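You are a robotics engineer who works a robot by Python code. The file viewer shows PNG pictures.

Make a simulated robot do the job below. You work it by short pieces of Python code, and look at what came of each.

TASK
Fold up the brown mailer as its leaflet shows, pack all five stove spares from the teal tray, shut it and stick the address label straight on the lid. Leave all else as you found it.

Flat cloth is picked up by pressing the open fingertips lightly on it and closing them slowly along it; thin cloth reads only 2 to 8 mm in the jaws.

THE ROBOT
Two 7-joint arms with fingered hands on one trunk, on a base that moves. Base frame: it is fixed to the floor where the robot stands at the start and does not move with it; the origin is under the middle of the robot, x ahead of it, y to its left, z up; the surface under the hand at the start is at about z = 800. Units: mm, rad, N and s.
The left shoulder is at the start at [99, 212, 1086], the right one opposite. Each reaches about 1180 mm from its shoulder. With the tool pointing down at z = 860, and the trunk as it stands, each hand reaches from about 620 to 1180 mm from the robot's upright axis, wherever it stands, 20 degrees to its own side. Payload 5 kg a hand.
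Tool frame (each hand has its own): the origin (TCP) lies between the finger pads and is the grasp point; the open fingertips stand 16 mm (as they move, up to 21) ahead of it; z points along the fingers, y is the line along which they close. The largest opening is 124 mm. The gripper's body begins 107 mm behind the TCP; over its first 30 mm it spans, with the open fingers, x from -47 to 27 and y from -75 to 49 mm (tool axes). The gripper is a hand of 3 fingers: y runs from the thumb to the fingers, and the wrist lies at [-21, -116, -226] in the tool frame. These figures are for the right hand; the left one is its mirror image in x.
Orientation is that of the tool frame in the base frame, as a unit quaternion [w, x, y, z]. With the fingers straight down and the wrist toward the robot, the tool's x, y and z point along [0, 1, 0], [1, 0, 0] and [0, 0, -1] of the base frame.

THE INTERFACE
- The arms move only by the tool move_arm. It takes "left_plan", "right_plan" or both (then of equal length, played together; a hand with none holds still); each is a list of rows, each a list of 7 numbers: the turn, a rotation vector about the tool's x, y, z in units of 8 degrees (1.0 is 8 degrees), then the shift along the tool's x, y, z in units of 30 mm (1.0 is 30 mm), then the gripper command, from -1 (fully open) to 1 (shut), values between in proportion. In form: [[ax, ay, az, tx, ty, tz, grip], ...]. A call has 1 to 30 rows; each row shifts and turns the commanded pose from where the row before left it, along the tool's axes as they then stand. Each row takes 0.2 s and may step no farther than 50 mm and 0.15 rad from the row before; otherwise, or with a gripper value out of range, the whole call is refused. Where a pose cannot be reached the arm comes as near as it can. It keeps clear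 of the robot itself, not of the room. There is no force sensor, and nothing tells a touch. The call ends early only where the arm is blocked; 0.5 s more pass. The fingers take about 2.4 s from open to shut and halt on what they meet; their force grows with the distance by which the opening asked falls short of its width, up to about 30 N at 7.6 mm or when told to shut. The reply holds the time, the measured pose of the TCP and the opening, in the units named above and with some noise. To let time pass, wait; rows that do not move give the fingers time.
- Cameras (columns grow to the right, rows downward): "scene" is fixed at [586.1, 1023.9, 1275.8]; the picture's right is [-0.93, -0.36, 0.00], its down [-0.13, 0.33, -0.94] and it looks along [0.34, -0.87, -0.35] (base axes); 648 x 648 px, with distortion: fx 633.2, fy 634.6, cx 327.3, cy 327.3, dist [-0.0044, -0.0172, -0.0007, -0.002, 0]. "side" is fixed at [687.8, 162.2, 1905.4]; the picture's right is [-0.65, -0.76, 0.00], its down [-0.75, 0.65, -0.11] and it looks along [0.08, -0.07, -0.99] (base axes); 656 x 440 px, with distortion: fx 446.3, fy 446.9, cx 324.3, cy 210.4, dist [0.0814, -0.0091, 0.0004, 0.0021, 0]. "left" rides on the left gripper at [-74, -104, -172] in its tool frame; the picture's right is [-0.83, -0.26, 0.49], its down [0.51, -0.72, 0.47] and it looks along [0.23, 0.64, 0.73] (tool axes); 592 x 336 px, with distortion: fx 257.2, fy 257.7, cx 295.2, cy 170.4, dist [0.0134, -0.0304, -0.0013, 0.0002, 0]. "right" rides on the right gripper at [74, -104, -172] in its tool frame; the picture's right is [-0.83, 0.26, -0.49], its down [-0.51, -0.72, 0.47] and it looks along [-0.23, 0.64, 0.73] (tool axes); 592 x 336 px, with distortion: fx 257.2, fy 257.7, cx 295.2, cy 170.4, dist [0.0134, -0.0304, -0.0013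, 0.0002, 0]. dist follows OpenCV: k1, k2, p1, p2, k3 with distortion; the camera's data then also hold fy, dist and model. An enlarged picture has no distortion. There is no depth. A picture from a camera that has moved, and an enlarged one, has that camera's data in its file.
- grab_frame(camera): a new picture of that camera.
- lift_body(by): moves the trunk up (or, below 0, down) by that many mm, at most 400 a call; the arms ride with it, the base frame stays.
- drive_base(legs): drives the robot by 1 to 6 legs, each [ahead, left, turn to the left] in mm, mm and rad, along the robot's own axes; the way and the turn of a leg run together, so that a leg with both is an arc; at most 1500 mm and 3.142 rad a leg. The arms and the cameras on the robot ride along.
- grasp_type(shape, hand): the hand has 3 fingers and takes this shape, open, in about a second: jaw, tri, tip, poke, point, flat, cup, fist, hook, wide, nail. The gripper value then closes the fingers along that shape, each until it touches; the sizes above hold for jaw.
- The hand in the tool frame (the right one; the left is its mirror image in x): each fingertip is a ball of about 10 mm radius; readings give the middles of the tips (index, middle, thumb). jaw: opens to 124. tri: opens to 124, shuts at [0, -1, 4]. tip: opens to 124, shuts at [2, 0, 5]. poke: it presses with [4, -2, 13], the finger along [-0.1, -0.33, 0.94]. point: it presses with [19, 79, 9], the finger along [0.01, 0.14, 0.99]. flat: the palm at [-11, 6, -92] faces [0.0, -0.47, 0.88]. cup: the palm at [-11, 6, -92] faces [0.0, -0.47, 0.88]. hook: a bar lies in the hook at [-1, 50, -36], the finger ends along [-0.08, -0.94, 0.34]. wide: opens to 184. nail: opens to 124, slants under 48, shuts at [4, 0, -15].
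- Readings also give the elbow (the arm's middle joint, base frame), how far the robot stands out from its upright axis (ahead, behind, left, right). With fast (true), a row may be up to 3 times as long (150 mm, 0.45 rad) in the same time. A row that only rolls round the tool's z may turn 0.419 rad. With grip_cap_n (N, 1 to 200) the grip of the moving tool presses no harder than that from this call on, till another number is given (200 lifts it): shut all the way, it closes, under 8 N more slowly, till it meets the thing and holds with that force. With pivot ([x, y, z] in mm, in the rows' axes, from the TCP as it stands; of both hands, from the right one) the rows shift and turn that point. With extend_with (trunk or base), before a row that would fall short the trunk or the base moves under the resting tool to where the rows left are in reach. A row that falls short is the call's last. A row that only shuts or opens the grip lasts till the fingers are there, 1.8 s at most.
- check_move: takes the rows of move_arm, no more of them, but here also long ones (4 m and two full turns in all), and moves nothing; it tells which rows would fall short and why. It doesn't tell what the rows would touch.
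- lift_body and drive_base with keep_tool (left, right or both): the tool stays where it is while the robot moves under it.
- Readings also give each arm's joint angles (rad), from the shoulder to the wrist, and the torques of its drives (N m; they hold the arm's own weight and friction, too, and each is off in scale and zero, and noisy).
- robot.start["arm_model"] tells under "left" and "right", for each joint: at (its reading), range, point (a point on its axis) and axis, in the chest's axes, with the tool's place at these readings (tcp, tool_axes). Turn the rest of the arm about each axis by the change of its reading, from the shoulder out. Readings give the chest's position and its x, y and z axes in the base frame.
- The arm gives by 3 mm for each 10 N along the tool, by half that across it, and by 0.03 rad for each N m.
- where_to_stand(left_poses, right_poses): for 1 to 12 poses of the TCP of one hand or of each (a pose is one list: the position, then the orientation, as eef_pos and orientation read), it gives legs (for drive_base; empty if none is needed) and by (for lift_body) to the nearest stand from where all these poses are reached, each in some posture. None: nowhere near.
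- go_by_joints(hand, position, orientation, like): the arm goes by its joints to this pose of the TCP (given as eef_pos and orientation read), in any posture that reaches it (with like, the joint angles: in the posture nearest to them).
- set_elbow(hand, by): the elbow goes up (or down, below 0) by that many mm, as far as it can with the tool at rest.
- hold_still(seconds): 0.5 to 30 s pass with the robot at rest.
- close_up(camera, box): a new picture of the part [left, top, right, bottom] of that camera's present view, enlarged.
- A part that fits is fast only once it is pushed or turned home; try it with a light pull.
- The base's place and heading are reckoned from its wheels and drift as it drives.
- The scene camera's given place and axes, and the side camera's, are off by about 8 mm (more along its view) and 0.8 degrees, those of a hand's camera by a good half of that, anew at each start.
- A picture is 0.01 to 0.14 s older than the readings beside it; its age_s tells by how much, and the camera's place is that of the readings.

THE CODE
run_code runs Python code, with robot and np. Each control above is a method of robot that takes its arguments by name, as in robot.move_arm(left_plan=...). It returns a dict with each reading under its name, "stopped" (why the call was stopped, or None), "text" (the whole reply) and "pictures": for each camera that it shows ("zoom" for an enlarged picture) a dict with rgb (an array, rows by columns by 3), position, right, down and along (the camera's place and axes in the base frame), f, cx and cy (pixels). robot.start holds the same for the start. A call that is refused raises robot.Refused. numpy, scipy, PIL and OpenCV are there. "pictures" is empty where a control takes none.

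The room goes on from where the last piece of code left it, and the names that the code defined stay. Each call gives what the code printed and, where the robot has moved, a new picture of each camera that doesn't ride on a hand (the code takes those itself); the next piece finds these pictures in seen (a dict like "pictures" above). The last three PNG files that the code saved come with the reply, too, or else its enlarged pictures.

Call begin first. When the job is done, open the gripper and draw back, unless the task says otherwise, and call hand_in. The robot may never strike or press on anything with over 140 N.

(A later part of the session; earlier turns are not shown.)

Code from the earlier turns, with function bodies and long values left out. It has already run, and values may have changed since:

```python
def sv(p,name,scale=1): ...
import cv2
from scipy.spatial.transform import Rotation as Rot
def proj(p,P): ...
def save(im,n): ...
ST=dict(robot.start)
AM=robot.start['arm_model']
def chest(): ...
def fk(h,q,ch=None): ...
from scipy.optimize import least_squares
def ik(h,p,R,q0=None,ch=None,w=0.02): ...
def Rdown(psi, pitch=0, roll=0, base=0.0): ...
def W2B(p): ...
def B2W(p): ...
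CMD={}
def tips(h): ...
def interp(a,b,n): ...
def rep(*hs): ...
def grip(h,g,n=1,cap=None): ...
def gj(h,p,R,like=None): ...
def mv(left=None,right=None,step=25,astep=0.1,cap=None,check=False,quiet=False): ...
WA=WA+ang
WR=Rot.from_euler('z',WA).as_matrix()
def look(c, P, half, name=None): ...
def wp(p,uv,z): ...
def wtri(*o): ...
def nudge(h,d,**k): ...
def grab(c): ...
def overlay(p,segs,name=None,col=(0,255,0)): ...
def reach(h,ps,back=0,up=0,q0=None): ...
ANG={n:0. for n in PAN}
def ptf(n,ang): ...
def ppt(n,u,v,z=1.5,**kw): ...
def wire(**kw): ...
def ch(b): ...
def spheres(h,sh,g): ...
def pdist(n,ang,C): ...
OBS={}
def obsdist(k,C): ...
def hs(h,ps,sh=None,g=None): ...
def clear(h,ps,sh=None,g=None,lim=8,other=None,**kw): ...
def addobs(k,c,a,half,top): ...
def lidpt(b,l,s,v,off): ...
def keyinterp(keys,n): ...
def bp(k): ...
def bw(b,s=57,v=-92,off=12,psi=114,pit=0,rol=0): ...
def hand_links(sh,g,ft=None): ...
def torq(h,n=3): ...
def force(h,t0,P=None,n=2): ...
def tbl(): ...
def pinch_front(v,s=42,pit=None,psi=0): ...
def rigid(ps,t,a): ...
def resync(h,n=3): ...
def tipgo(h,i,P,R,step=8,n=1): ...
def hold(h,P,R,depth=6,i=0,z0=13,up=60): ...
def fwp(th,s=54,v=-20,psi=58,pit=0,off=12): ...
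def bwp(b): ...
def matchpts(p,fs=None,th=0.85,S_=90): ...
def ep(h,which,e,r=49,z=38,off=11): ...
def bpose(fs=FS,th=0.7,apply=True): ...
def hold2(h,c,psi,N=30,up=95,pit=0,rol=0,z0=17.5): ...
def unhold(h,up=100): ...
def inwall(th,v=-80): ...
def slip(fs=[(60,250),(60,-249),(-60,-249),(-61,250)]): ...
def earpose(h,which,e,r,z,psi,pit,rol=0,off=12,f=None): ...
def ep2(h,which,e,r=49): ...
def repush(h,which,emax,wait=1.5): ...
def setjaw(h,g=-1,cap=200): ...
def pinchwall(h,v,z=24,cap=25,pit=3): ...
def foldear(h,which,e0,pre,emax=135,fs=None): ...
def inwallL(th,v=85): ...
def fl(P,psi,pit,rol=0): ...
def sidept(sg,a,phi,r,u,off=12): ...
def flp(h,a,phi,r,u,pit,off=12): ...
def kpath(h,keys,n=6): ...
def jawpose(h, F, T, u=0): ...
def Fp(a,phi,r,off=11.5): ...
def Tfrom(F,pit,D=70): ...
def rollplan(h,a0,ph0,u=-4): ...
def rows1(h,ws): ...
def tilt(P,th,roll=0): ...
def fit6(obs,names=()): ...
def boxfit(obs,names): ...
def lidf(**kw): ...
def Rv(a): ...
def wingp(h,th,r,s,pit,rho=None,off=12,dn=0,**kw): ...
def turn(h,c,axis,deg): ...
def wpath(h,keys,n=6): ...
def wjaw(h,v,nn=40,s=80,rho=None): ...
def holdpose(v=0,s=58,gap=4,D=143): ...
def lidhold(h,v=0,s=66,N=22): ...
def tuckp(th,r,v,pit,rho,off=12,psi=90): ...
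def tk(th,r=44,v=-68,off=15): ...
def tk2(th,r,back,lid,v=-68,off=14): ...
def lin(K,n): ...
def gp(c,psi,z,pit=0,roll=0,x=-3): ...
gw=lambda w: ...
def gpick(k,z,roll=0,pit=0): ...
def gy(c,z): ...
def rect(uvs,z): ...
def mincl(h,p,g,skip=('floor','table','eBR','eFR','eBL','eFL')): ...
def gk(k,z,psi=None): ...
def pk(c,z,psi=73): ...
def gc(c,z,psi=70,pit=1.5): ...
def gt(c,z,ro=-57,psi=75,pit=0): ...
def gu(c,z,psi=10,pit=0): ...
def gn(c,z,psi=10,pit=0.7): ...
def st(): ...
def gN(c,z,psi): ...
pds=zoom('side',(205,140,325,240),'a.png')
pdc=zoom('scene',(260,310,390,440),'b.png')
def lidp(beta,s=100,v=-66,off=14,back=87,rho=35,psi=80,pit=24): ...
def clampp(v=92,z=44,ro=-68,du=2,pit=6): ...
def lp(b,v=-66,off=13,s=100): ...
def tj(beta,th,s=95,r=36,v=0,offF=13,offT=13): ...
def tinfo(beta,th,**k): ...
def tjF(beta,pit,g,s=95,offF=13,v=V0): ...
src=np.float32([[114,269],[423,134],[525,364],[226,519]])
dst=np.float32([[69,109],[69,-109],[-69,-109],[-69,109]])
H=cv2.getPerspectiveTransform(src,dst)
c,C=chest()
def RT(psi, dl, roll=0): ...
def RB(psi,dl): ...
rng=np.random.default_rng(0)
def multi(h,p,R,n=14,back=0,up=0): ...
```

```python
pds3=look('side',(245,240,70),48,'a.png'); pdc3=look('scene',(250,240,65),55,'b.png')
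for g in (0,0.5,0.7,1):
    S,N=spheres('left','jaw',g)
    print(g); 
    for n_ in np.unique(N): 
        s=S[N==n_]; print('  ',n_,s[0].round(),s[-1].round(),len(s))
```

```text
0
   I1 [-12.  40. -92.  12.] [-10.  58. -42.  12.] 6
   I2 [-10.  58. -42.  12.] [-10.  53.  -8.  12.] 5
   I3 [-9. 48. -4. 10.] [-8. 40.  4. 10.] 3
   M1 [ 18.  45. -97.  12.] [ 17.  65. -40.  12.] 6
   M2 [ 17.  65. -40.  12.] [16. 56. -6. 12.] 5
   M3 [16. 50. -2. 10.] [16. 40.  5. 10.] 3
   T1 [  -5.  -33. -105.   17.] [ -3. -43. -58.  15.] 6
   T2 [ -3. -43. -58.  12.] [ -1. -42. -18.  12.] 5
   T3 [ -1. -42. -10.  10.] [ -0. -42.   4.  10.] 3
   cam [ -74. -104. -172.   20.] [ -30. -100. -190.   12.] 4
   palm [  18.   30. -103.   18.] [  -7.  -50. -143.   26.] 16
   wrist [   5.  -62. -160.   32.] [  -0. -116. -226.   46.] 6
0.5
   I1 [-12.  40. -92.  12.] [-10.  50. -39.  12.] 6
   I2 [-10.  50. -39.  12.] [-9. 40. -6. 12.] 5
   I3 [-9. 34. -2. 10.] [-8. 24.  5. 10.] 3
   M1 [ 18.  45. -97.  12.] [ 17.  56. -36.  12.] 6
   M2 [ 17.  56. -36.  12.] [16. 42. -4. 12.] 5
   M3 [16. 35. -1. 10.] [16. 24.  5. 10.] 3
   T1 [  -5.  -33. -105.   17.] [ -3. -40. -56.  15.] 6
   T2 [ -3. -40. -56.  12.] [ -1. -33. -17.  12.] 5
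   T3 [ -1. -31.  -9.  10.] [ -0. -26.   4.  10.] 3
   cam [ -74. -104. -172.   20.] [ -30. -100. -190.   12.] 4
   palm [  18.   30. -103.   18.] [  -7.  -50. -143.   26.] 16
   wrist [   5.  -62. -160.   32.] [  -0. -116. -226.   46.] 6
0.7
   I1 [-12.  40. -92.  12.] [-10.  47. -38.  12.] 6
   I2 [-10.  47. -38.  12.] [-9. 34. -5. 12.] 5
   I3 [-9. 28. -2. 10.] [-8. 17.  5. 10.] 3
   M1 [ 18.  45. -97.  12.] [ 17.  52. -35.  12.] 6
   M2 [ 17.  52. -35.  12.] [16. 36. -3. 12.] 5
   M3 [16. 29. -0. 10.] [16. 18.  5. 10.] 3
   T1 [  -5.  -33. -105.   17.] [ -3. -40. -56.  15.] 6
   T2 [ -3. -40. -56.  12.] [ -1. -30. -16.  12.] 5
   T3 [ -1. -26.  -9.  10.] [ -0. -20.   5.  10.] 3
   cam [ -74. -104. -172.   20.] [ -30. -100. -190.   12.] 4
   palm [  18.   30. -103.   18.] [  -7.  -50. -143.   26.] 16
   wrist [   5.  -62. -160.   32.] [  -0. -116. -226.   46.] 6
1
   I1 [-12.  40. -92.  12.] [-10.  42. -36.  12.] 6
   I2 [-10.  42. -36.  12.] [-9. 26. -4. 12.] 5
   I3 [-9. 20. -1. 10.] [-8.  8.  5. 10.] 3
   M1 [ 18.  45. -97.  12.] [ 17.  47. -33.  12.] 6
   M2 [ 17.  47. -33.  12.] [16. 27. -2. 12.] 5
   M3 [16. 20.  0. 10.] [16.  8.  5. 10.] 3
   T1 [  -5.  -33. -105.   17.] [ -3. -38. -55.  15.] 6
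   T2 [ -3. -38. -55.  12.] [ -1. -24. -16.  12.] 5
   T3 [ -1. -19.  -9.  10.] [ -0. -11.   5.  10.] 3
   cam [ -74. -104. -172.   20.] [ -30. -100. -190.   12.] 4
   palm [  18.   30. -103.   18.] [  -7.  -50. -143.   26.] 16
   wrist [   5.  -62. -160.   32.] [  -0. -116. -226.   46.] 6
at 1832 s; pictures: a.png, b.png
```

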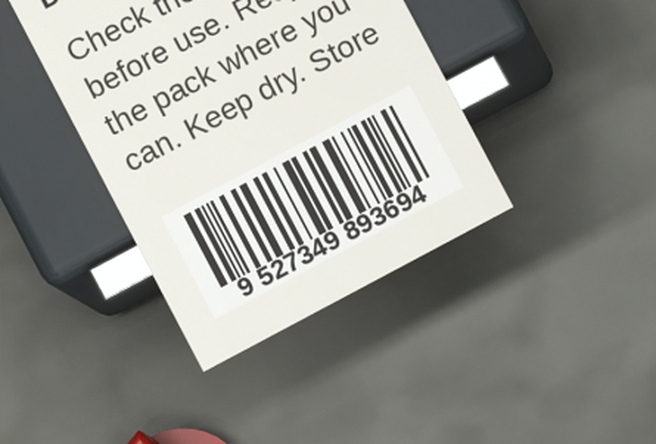

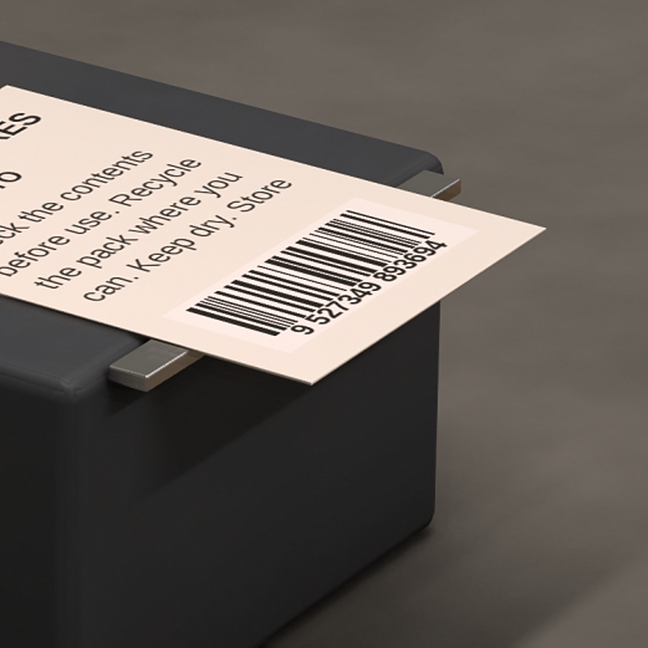

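```python
for nm,a,b in [('lipL',(104,299),(146,376)),('lipR',(509,85),(461,180)),('labNL',(203,372),(311,384)),('labNR',(513,208),(547,228))]: print(nm,wtri((pds3,a),(pdc3,b)))
setjaw('left',0.5)
path=[(np.array([20,200,200.]),CMD['left'][1]),(np.array([60,220,220.]),RT(-70,20,0)),(np.array([100,240,200.]),RT(-30,15)),(np.array([130,255,150.]),RT(-6.4,5)),(np.array([170,250,85.]),RT(-6.4,0))]
cur=CMD['left']; dense=[]
for p in path:
    dense+=interp(cur,p,6); cur=p
o=reach('left',dense); print(o)
for p in path: print(clear('left',p,'jaw',0.5,lim=30,lid=90,tuck=90))
mv(left=path,check=True)
```

```text
lipL (array([259.38, 289.65,  74.6 ]), [0.1, 0.1])
lipR (array([248.77, 191.19,  74.4 ]), [0.0, 0.0])
labNL (array([233.96, 280.63,  75.18]), [0.1, 0.1])
labNR (array([225.81, 205.49,  75.51]), [0.1, 0.1])
left [[-8.9, 25.0, 4.7], [14.6, 24.9, 4.5], [0.5, -25.7, 3.7]]
(['0.46', '0.46', '0.45', '0.45', '0.45', '0.45', '0.43', '0.43', '0.45', '0.51', '0.43', '0.23', '0.09', '0.00', '0.10', '0.02', 'X30', 'X22', '0.03', '0.11', '0.14', '0.12', '0.10', '0.08', '0.08', '0.08', '0.08', '0.08', '0.09', '0.09'], array([ 0.98, -0.32,  0.31,  1.87, -0.14, -1.3 ,  2.77]), array([-426.02,  146.44,  -18.91]))




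M1-table:17 M2-table:17 I1-table:22 I2-table:22
every row is in reach
left fingertips at the last pose, as now bent (base frame): [[796.0, 196.0, 862.0], [790.0, 173.0, 862.0], [792.0, 188.0, 913.0]]
at 1840 s; pictures: scene, side
```

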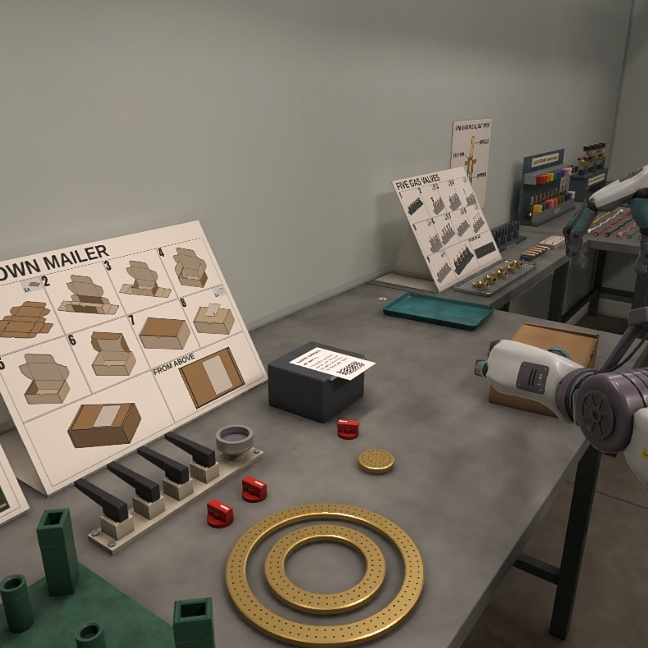

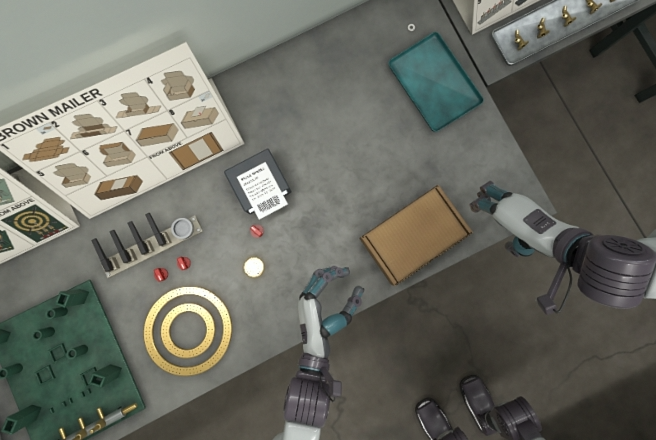

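```python
pA=(np.array([10,230,270.]),CMD['left'][1]); o=reach('left',interp(CMD['left'],pA,5)); print(o); qA=o[1]
pB=(np.array([110,256,260.]),RT(-6.4,0))
qB,err,mg,P=ik('left',W2B(pB[0]),WR@pB[1],q0=[1.58,0.78,-1.22,1.67,0.41,-1.0,-2.06]); print(qB,err,mg,B2W(P[3]))
for s in np.linspace(0,1,11):
    p,R,P,A=fk('left',qA+(qB-qA)*s); ps=(B2W(p),WR.T@R); C_,r_,N_=hs('left',ps,'jaw',0.5)
    print(round(s,1),ps[0].round(),'lowest',(C_[:,2]-r_).min().round(),'elbow',B2W(P[3]).round(),clear('left',ps,'jaw',0.5,lim=60,other=hs('right',CMD['right']),lid=90,tuck=90))
seq=interp(pB,(np.array([232,243,75.]),RT(-6.4,0)),4)+interp((np.array([232,243,110.]),RT(-6.4,0)),(np.array([-52,-20,140.]),RT(0,17)),8)+[(np.array([-52,-20,100.]),RT(0,17))]
print(reach('left',seq,q0=qB)); print(reach('left',seq,q0=qB,back=100))
```

```text
(['0.45', '0.43', '0.42', '0.41', '0.41'], array([ 0.97,  1.06, -0.29,  2.11,  1.24, -0.66,  1.31]), array([-445.02,  703.42,  174.6 ]))
[ 1.95  1.01 -1.39  2.11  0.67 -1.26 -1.93] 0.0011273538349376878 0.40015741637554747 [-302.39  660.79  342.48]
0.0 [ 10. 230. 270.] lowest 245.0 elbow [-445.  703.  175.] 
0.1 [  7. 213. 240.] lowest 220.0 elbow [-425.  698.  184.] 
0.2 [  9. 207. 214.] lowest 189.0 elbow [-405.  692.  195.] 
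0.3 [ 15. 208. 193.] lowest 167.0 elbow [-387.  687.  208.] 
0.4 [ 26. 217. 181.] lowest 158.0 elbow [-370.  682.  223.] 
0.5 [ 41. 228. 178.] lowest 161.0 elbow [-354.  678.  239.] 
0.6 [ 58. 239. 185.] lowest 162.0 elbow [-340.  674.  257.] 
0.7 [ 74. 248. 199.] lowest 165.0 elbow [-328.  670.  277.] 
0.8 [ 89. 254. 218.] lowest 171.0 elbow [-317.  666.  298.] 
0.9 [101. 256. 240.] lowest 180.0 elbow [-309.  663.  320.] 
1.0 [110. 256. 260.] lowest 192.0 elbow [-302.  661.  342.] 
(['0.49', '0.59', '0.70', '0.83', '0.72', '0.64', '0.58', '0.53', '0.49', '0.47', '0.45', '0.45', '0.47'], array([ 2.13,  0.35, -1.83,  2.05,  0.87, -1.54, -1.22]), array([-155.18,  381.82,  381.81]))
(['0.77', '0.89', '1.01', '1.00', '1.02', '0.94', '0.84', '0.74', '0.66', '0.60', '0.56', '0.53', '0.54'], array([ 2.05,  0.35, -1.72,  1.81,  0.84, -1.47, -1.45]), array([-255.74,  395.47,  347.66]))
at 1840 s; pictures: none, as the robot has not moved
```

```python
mv(left=pA,step=25)
r=gj('left',pB[0],pB[1],like=qB); print(r['text'][:300]); print(ST['left_joint angles']); rep('left')
mv(left=pB); resync('left'); mv(left=pB)
mv(left=(np.array([160,251,110.]),RT(-6.4,0)),step=20)
pL=grab('left'); sv(pL,'a.png'); pLz=look('left',(270,240,75),70,'b.png')
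```

```text
left tcp [  9.27 231.78 271.8 ] err [-0.73  1.78  1.8 ] aerr [0.   0.03 0.05] w 31.9 tips [[34.6, 226.6, 279.3], [34.5, 235.5, 257.5], [-17.1, 226.8, 269.2]]
time: 1846.9
left_eef_pos: [731.0, 201.7, 1059.9]
left_orientation: [0.435, -0.432, 0.56, -0.558]
left_gripper_width: 31.9
left_shape: jaw
left_fingertips: [[-8.9, 25.0, 4.7], [14.6, 24.9, 4.5], [0.6, -26.8, 2.8]]
left_joint angles: [1.902, 1.011, -1.342, 2.114, 0.658, -1.269, -1.951]
left_joint tor
[1.902, 1.011, -1.342, 2.114, 0.658, -1.269, -1.951]
left tcp [109.41 256.09 259.9 ] err [0. 0. 0.] aerr [0. 0. 0.] w 31.9 tips [[115.1, 264.5, 234.9], [112.2, 241.2, 234.9], [112.1, 255.0, 286.7]]
left tcp [109.89 255.55 260.4 ] err [-0.11 -0.45  0.4 ] aerr [-0.46  0.22  0.47] w 31.9 tips [[115.4, 263.7, 235.3], [112.8, 240.4, 235.6], [112.7, 254.9, 287.2]]
left tcp [110.98 256.41 258.2 ] err [ 0.98  0.41 -1.8 ] aerr [ 0.34  0.   -0.22] w 31.9 tips [[116.7, 264.9, 233.2], [113.8, 241.5, 233.2], [113.7, 255.3, 285.0]]
left tcp [161.86 252.62 109.7 ] err [ 1.86  1.62 -0.3 ] aerr [ 0.06 -0.06 -0.04] w 31.9 tips [[167.5, 261.0, 84.7], [164.7, 237.6, 84.8], [164.5, 251.7, 136.5]]
at 1851 s; pictures: scene, side, a.png, b.png
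```

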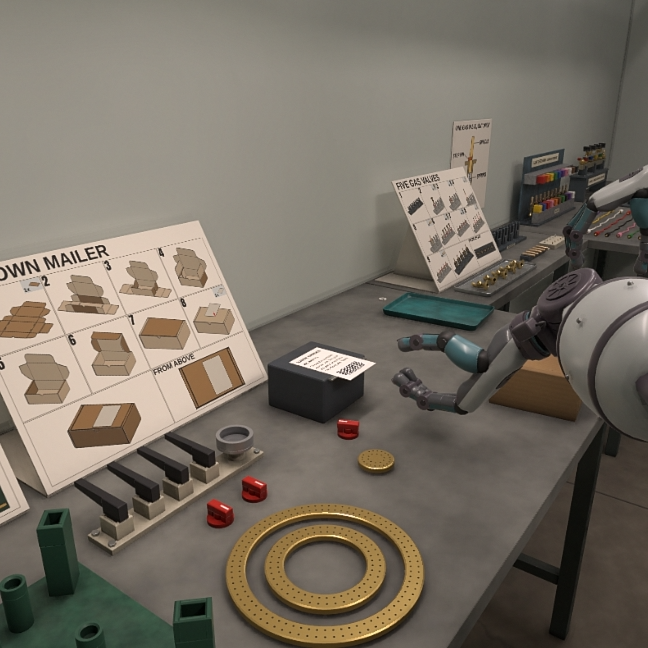

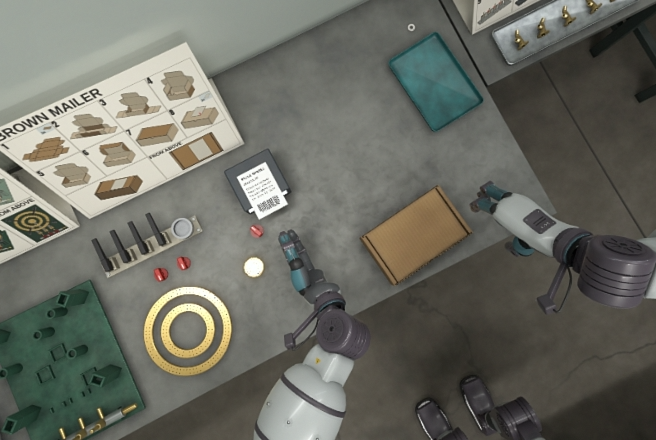

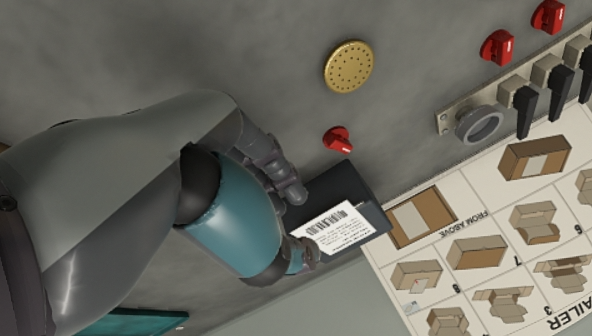

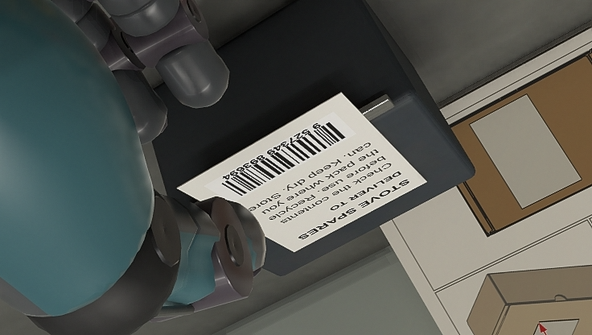

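```python
LAB={'NL':np.array([234.1,280.6,75.3]),'NR':np.array([225.8,205.6,75.4]),'FL':np.array([346.9,268.1,75.2]),'FR':np.array([338.4,193.0,75.3])}
for k,uv in [('NL',(342,92)),('NR',(177,187)),('FL',(428,182))]: print(k,proj(pLz,W2B(LAB[k])).round(1),uv,wp(pLz,uv,75.3).round(1))
pbs=look('side',(0,0,70),135,'a.png'); pbc=look('scene',(0,0,40),130,'b.png')
ANG.update(lid=91,tuck=90)
overlay(pbs,wire(),'c.png')
```

```text
NL [337.8  88.5] (342, 92) [237.8 280.5  75.3]
NR [171.9 185.4] (177, 187) [229.  205.7  75.3]
FL [422.4 179.1] (428, 182) [353.2 268.5  75.3]
at 1851 s; pictures: a.png, b.png, c.png
```

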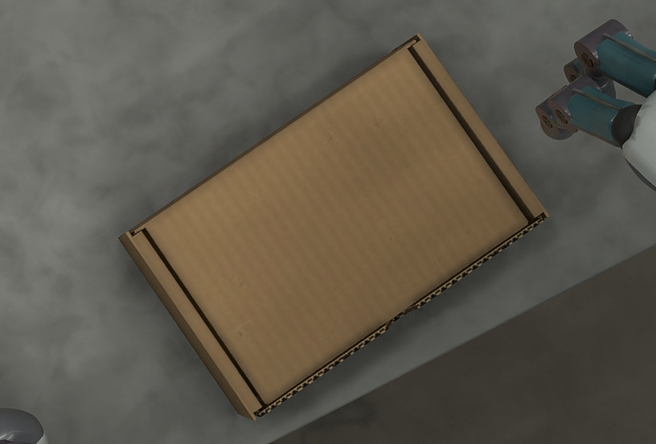

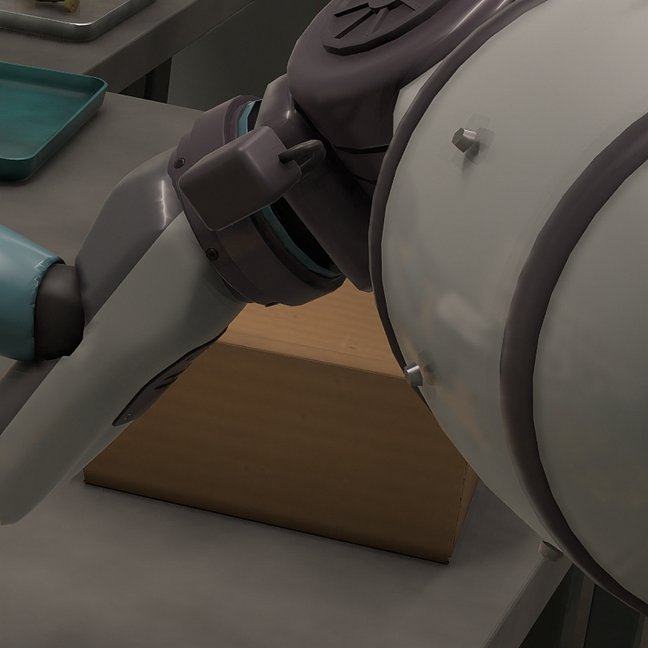

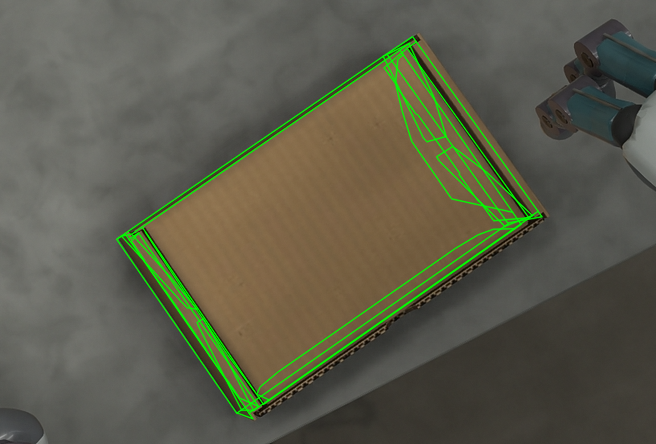

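```python
eN=(LAB['NL']+LAB['NR'])/2; dL=(LAB['FL']+LAB['FR'])/2-eN; dL[2]=0; dL/=np.linalg.norm(dL); psiL=np.degrees(np.arctan2(dL[1],dL[0])); print(eN,psiL)
def lp_(depth,dz=0): 
    R=RT(psiL,0); return (eN+dL*depth+[0,0,dz]-R@[0.5,-0.7,4.5],R)
print(clear('left',lp_(9),'jaw',0.6,lim=25,lid=90,tuck=90))
grip('left',0.62,2)
mv(left=[lp_(-40,5),lp_(-18)],step=8)
p1=look('scene',(225,243,65),70,'a.png'); p2=look('left',(235,243,75),50,'b.png'); p3=look('side',(235,243,75),70,'c.png')
```

```text
[229.95 243.1   75.35] -6.354141149031363
I3-disp:-10 M2-disp:-10 M3-disp:-10 I2-disp:-8 M1-table:8 M2-table:8 I1-table:14 I2-table:14 T3-disp:15
left tcp [208.04 245.48  75.9 ] err [ 0.4  -0.61  1.25] aerr [ 0.34  0.   -0.27] w 24.1 tips [[213.6, 253.3, 54.9], [210.2, 230.2, 55.3], [210.9, 245.1, 97.9]]
at 1854 s; pictures: scene, side, a.png, b.png, c.png
```

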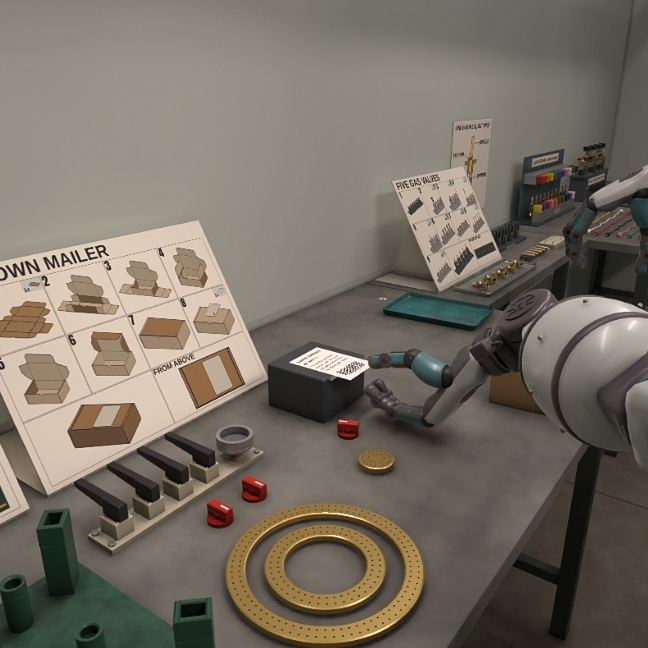

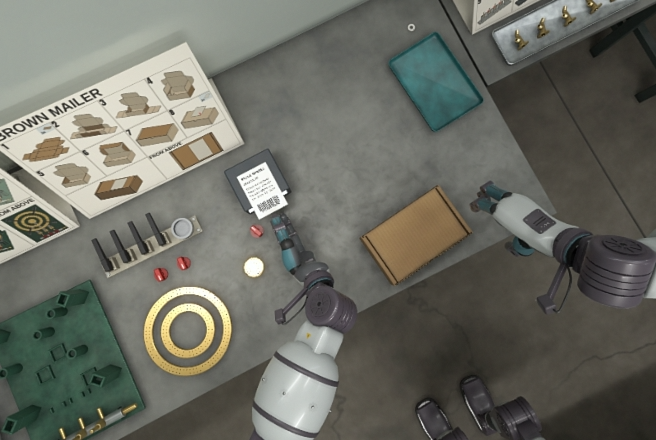

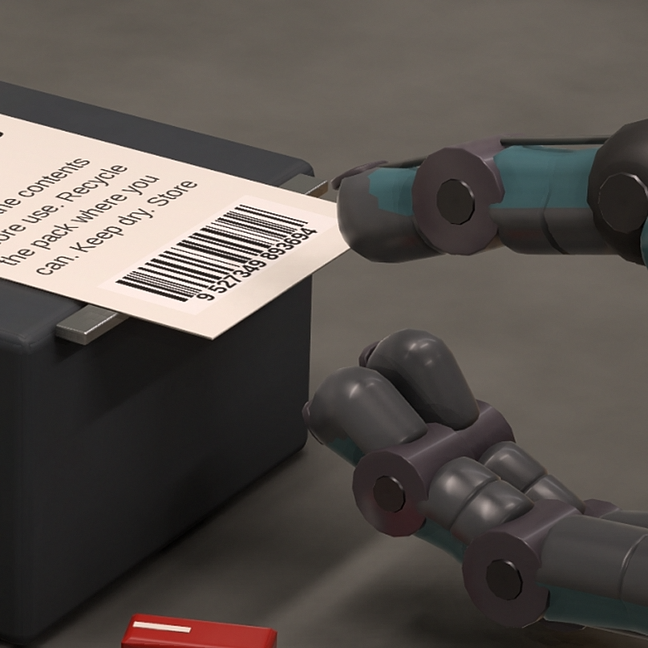

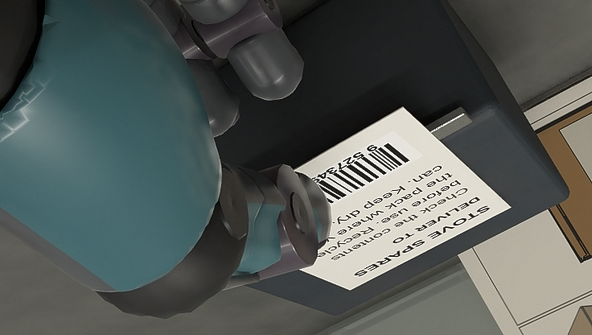

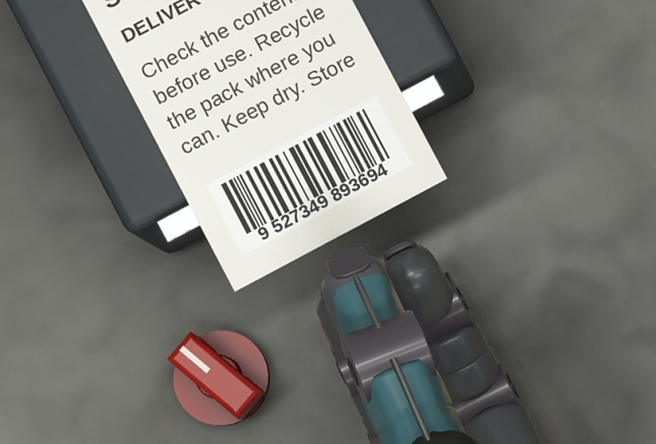

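```python
def drawtips(p,h,name,r=10):
    im=np.ascontiguousarray(np.asarray(p['rgb']).astype(np.uint8).copy())
    for T in tips(h):
        X=W2B(T); uv=proj(p,X); s=r*p['f']/((X-p['position'])@p['along']); cv2.circle(im,(int(uv[0]*8),int(uv[1]*8)),int(s*8),(0,255,0),1,cv2.LINE_AA,3)
    save(im,name)
drawtips(p1,'left','a.png'); drawtips(p3,'left','c.png'); drawtips(p2,'left','b.png')
for k,uv in [('NL',(402,106)),('FL',(511,208)),('FR',(351,290))]: print(k,proj(p2,W2B(LAB[k])).round(1),uv,wp(p2,uv,75.3).round(1))
print(wtri((p2,(402,106)),(p3,(235,292))),wtri((p2,(402,106)),(pLz,(342,92))))
```

```text
NL [398.2 101.4] (402, 106) [237.4 280.   75.3]
FL [506. 204.] (511, 208) [353.1 267.7  75.3]
FR [343.6 288.7] (351, 290) [343.8 193.3  75.3]
(array([233.47, 280.73,  77.37]), [0.4, 0.4]) (array([230.59, 282.16,  79.33]), [0.2, 0.2])
at 1854 s; pictures: a.png, c.png, b.png
```

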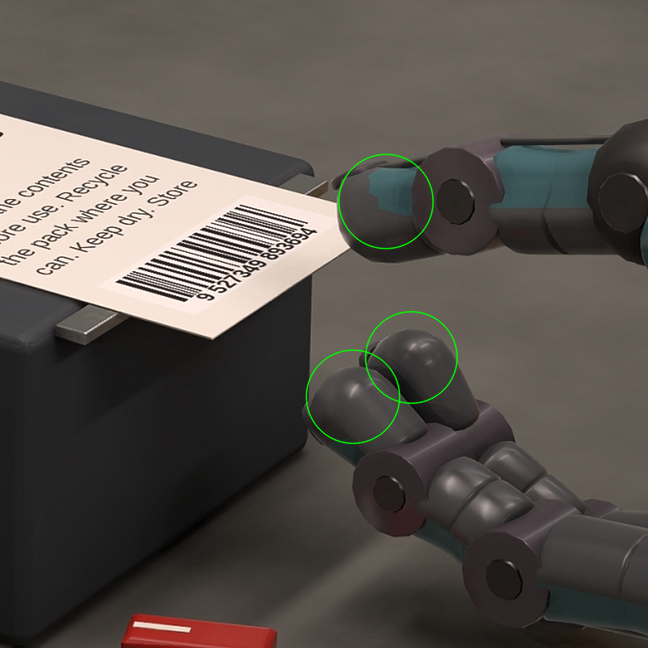

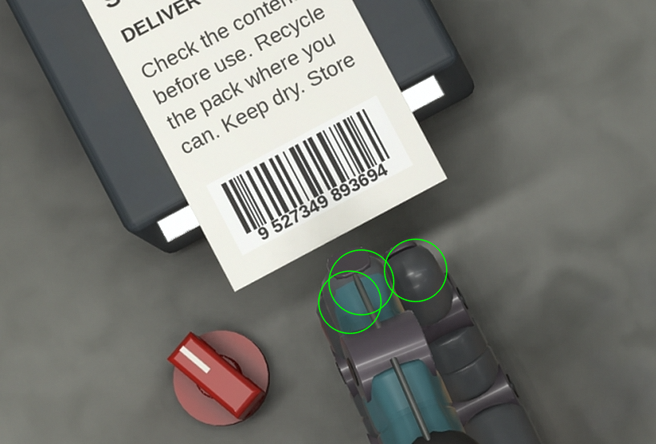

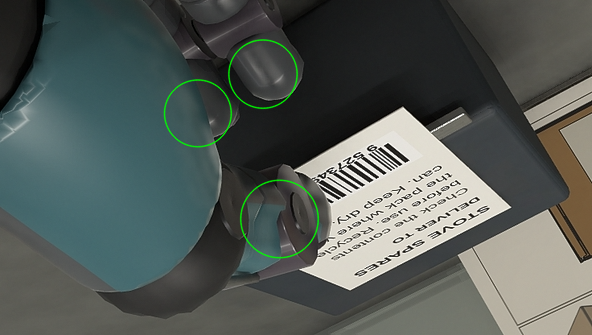

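```python
mv(left=[lp_(-10,2.3),lp_(9.5,2.3)],step=4)
grip('left',0.8,2); rep('left')
p1=look('scene',(240,243,70),60,'a.png'); p2=look('left',(245,243,75),50,'b.png'); p3=look('side',(245,243,75),60,'c.png')
```

```text
left tcp [236.7  244.03  75.7 ] err [ 1.72  0.98 -1.25] aerr [0.23 0.   0.07] w 24.1 tips [[242.2, 251.9, 54.7], [238.9, 228.7, 55.1], [239.6, 243.7, 97.7]]
left tcp [236.64 243.72  75.6 ] err [ 1.66  0.67 -1.35] aerr [ 0.23  0.   -0.15] w 12.6 tips [[242.0, 252.9, 60.5], [238.5, 227.9, 59.7], [239.2, 243.5, 89.5]]
at 1858 s; pictures: scene, side, a.png, b.png, c.png
```

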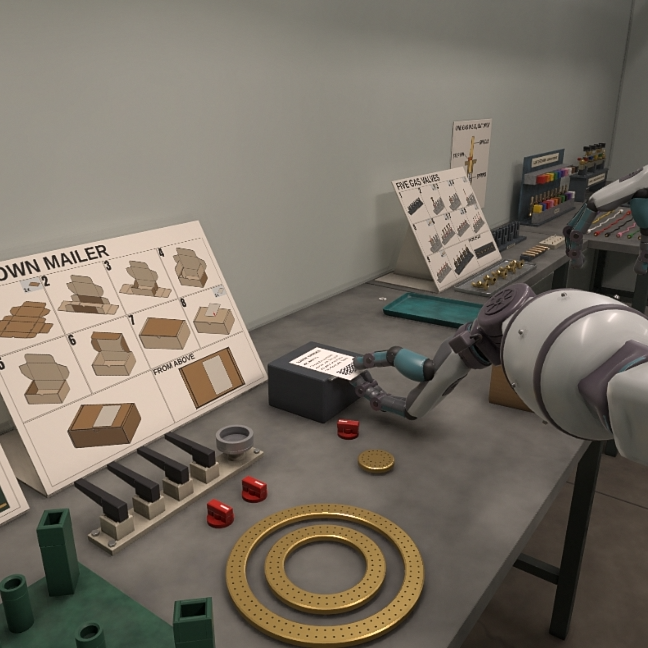

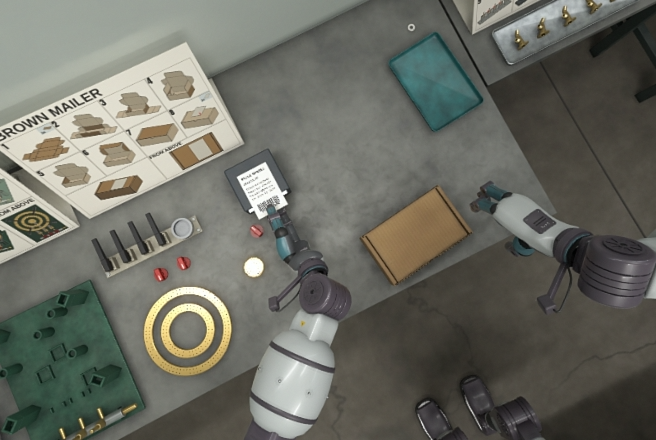

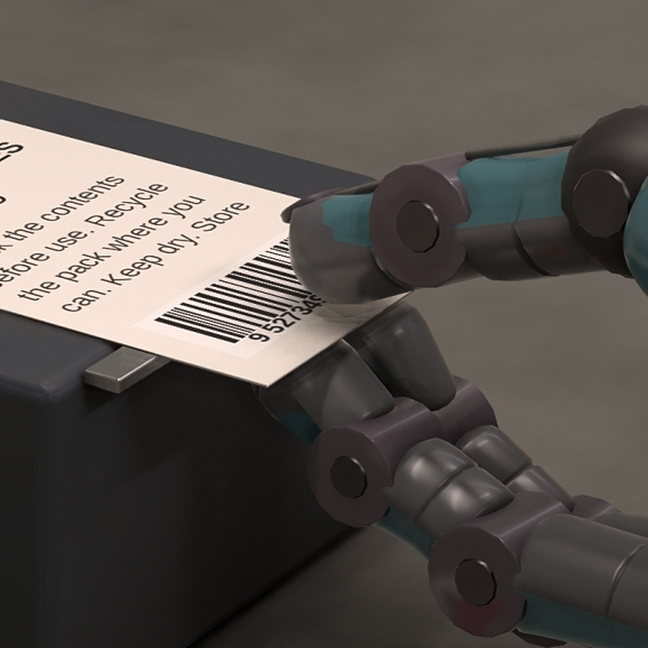

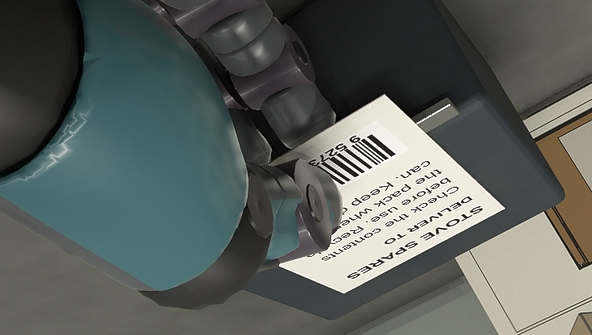

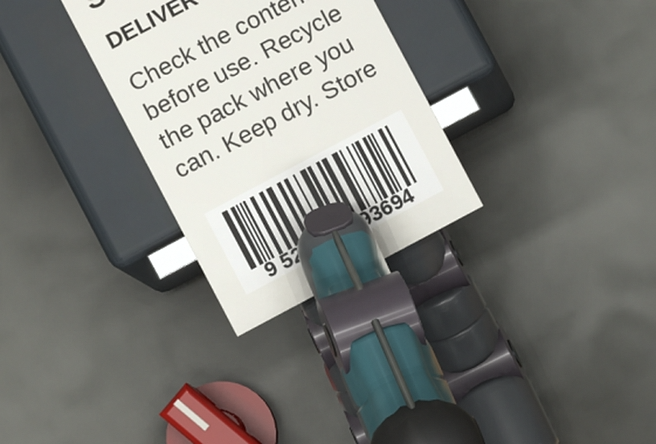

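```python
nudge('left',[0,0,0.7])
t0L=torq('left',2)
grip('left',0.9,2,cap=8); grip('left',1,4,cap=8); rep('left'); print(ST['left_fingertips'],force('left',t0L))
p1=look('scene',(270,243,70),85,'a.png'); p2=look('left',(265,243,75),60,'b.png'); p3=look('side',(275,243,75),80,'c.png')
```

```text
left tcp [236.72 243.83  75.6 ] err [ 1.75  0.79 -2.05] aerr [ 0.23  0.   -0.15] w 11.3 tips [[242.8, 252.3, 59.7], [239.8, 227.6, 60.5], [239.4, 243.9, 93.0]]
left tcp [237.01 243.97  75.9 ] err [ 2.03  0.93 -1.75] aerr [ 0.29 -0.05 -0.09] w 0.0 tips [[243.2, 251.5, 67.8], [240.1, 228.3, 67.4], [240.3, 243.9, 83.7]]
[[-8.1, 8.1, 5.3], [15.3, 8.4, 4.8], [-0.3, -7.8, 3.3]] [-1.11  0.46  0.02]
at 1862 s; pictures: scene, side, a.png, b.png, c.png
```

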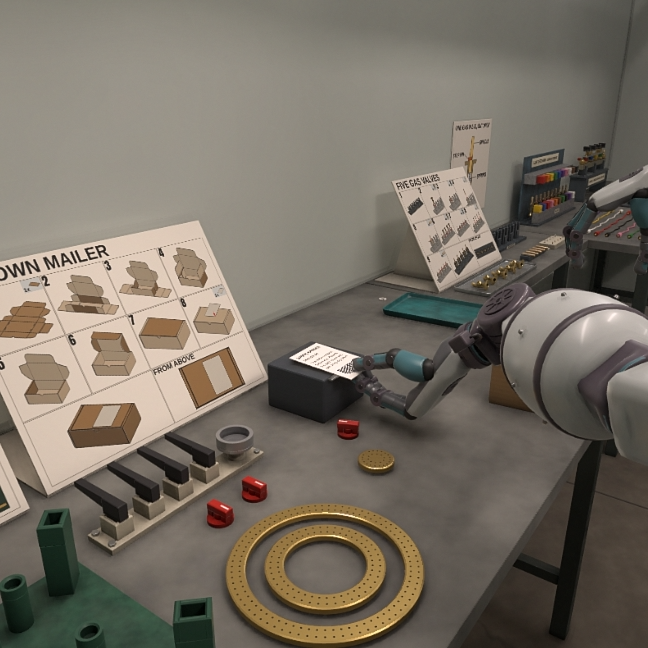

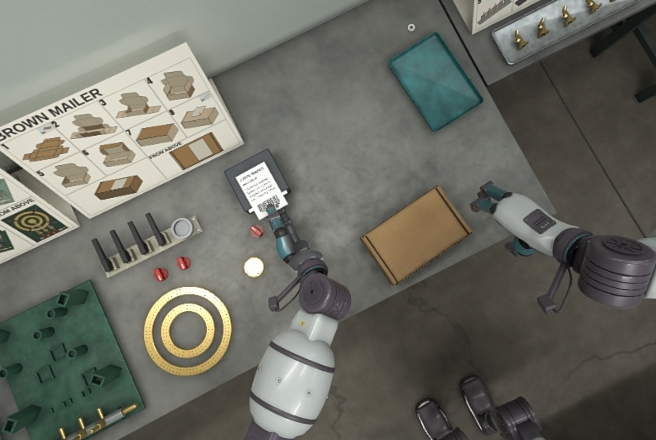

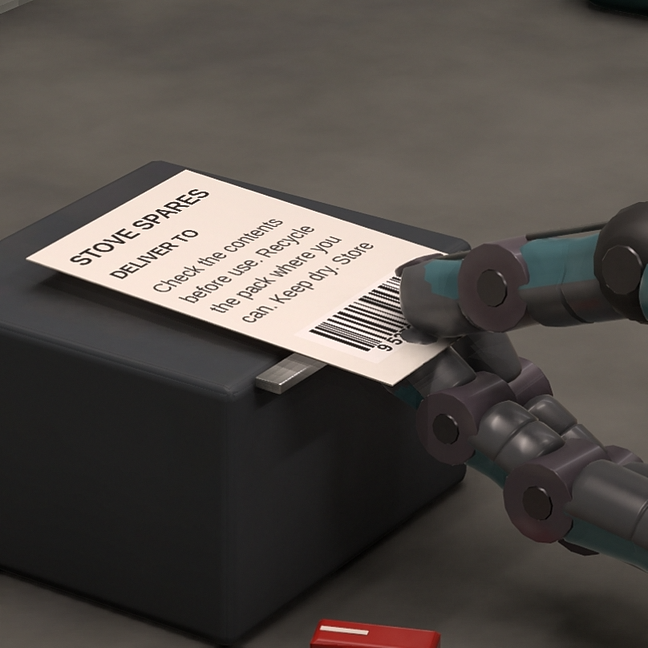

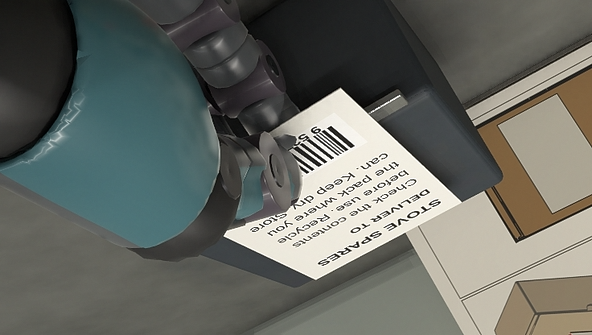

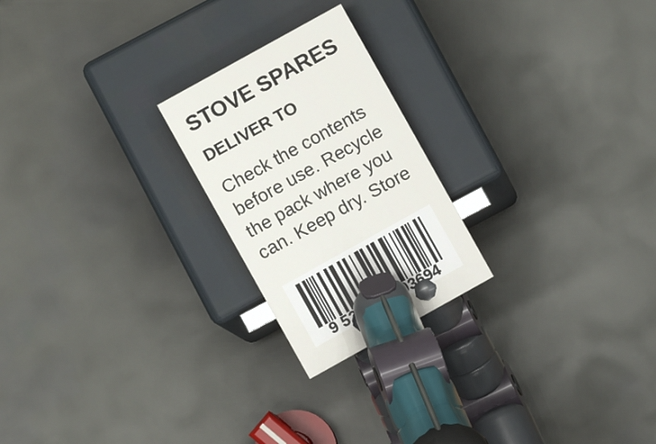

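```python
pk0=(p1,p2,p3)
nudge('left',[0,0,12],step=3); nudge('left',[-10,0,30],step=8)
p1=look('scene',(270,243,115),85,'a.png'); p2=look('left',(265,243,118),60,'b.png'); p3=look('side',(275,243,118),80,'c.png')
```

```text
left tcp [235.87 242.7   90.8 ] err [ 0.89 -0.34  1.15] aerr [ 0.29 -0.05 -0.32] w 0.0 tips [[242.1, 250.2, 82.7], [238.7, 226.3, 82.7], [237.8, 242.5, 99.3]]
left tcp [227.   244.83 120.6 ] err [2.02 1.79 0.95] aerr [ 0.23  0.   -0.15] w 0.0 tips [[233.2, 252.3, 112.5], [229.9, 228.4, 112.5], [228.9, 244.7, 129.1]]
at 1864 s; pictures: scene, side, a.png, b.png, c.png
```

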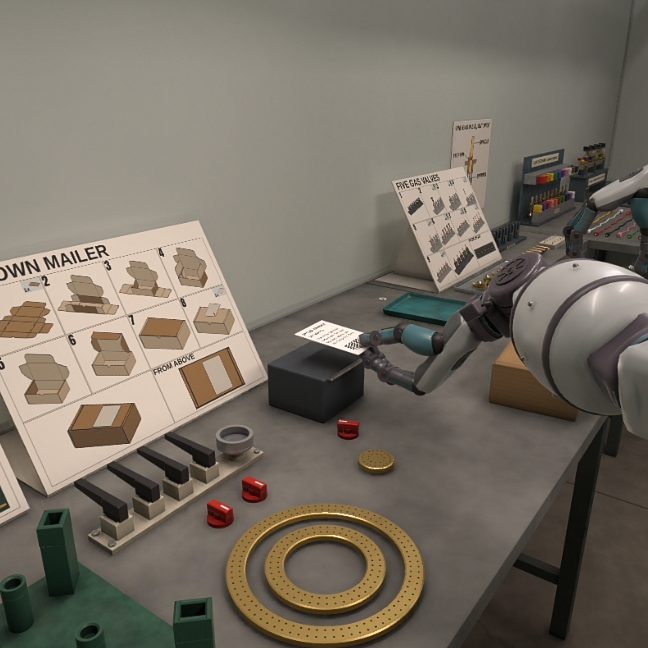

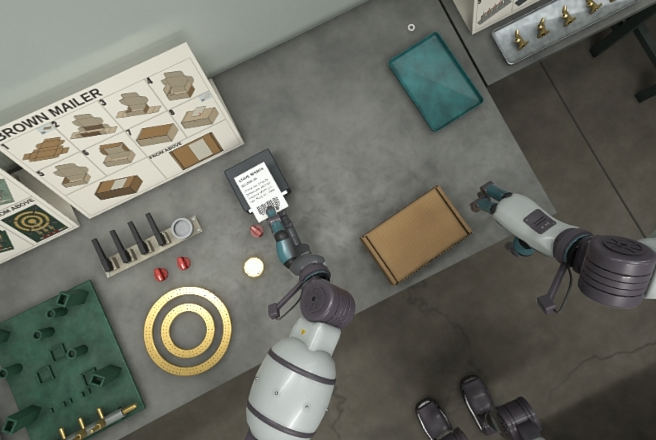

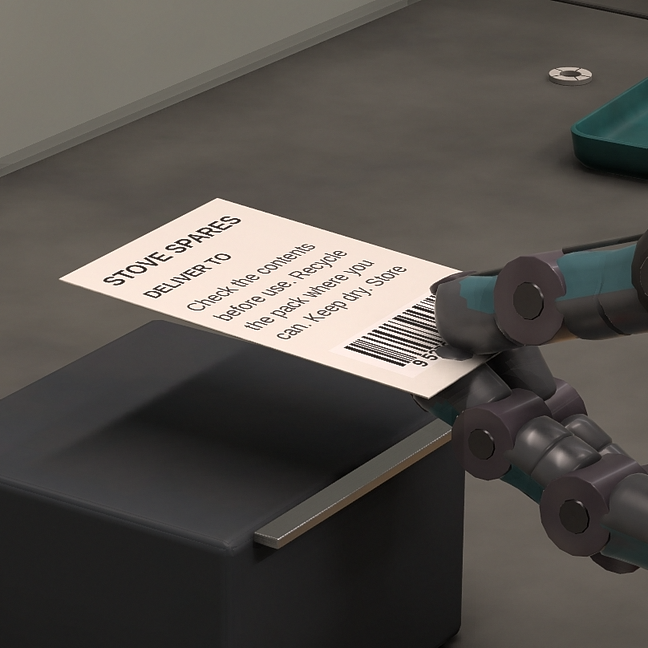

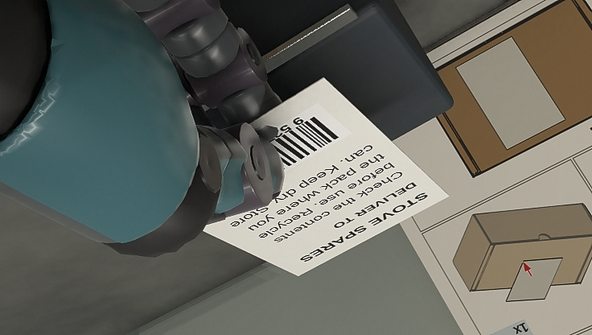

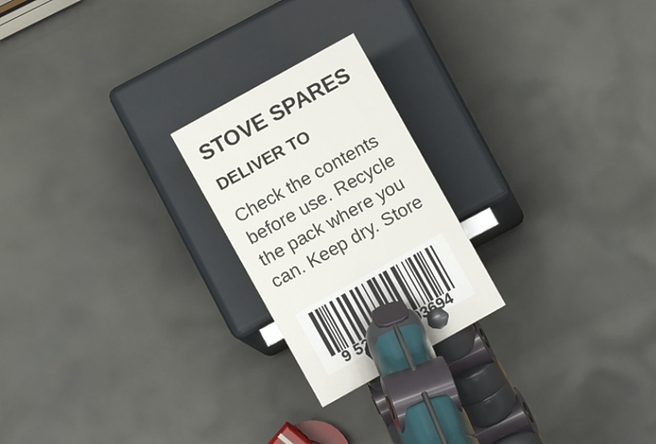

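```python
LW,LL=75.5,113.5
LC={'FL':np.array([LL/2,LW/2,0]),'FR':np.array([LL/2,-LW/2,0]),'NL':np.array([-LL/2,LW/2,0]),'NR':np.array([-LL/2,-LW/2,0])}
def labfit(obs,x0):
    def f(x):
        R=Rot.from_euler('ZYX',np.radians(x[3:])).as_matrix(); return np.concatenate([proj(p,W2B(x[:3]+R@LC[k]))-np.array(uv) for p,k,uv in obs])
    s=least_squares(f,x0); print('label c',s.x[:3].round(1),'yaw,pitch(down),roll',s.x[3:].round(1),'res',np.abs(s.fun).max().round(1)); return s.x[:3],Rot.from_euler('ZYX',np.radians(s.x[3:])).as_matrix()
oF=[(p1,'FL',(60,278)),(p1,'FR',(218,198)),(p1,'NL',(429,398)),(p3,'FL',(171,133)),(p3,'FR',(354,33)),(p3,'NL',(322,407)),(p3,'NR',(505,305))]
cL,RL=labfit(oF,[276,237,120,-6,0,0]); cL2,RL2=labfit([(p2,'NL',(324,77)),(p2,'FL',(448,196)),(p2,'FR',(298,276))],[276,237,120,-6,0,0])
P,R=CMD['left']; relL=(R.T@(cL-P),R.T@RL); print(relL)
def wortho2(p,z,u0,u1,v0,v1,s=3):
    uu,vv_=np.meshgrid(np.arange(u1,u0,-1/s),np.arange(v1,v0,-1/s),indexing='ij'); zz=z(uu) if callable(z) else np.full_like(uu,z)
    uv=proj(p,W2B(np.stack([uu,vv_,zz],-1).reshape(-1,3))).reshape(uu.shape+(2,)).astype(np.float32)
    return cv2.remap(np.asarray(p['rgb']).astype(np.uint8),uv[...,0],uv[...,1],cv2.INTER_CUBIC)
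pbs=look('side',(0,0,70),130)
zl=lambda u: 68+ (u)*0.035
im=wortho2(pbs,zl,-90,90,-125,125,4); save(np.clip(im.astype(float)*1.5,0,255).astype(np.uint8),'a.png'); print(im.shape, ppt('lid',134.5,0,0,lid=91),ppt('lid',264,0,0,lid=91))
```

```text
label c [274.7 239.  122.3] yaw,pitch(down),roll [-5.  -3.9  0.1] res 0.6
label c [280.  236.4 121.6] yaw,pitch(down),roll [-4.9 -4.1  0.1] res 0.0
(array([-1.46, -2.62, 49.87]), array([[-0.02, -1.  ,  0.  ],
       [-0.07, -0.  , -1.  ],
       [ 1.  , -0.02, -0.07]]))
(720, 1000, 3) [64.57  0.   70.46] [-64.76   0.    63.68]
at 1864 s; pictures: a.png
```

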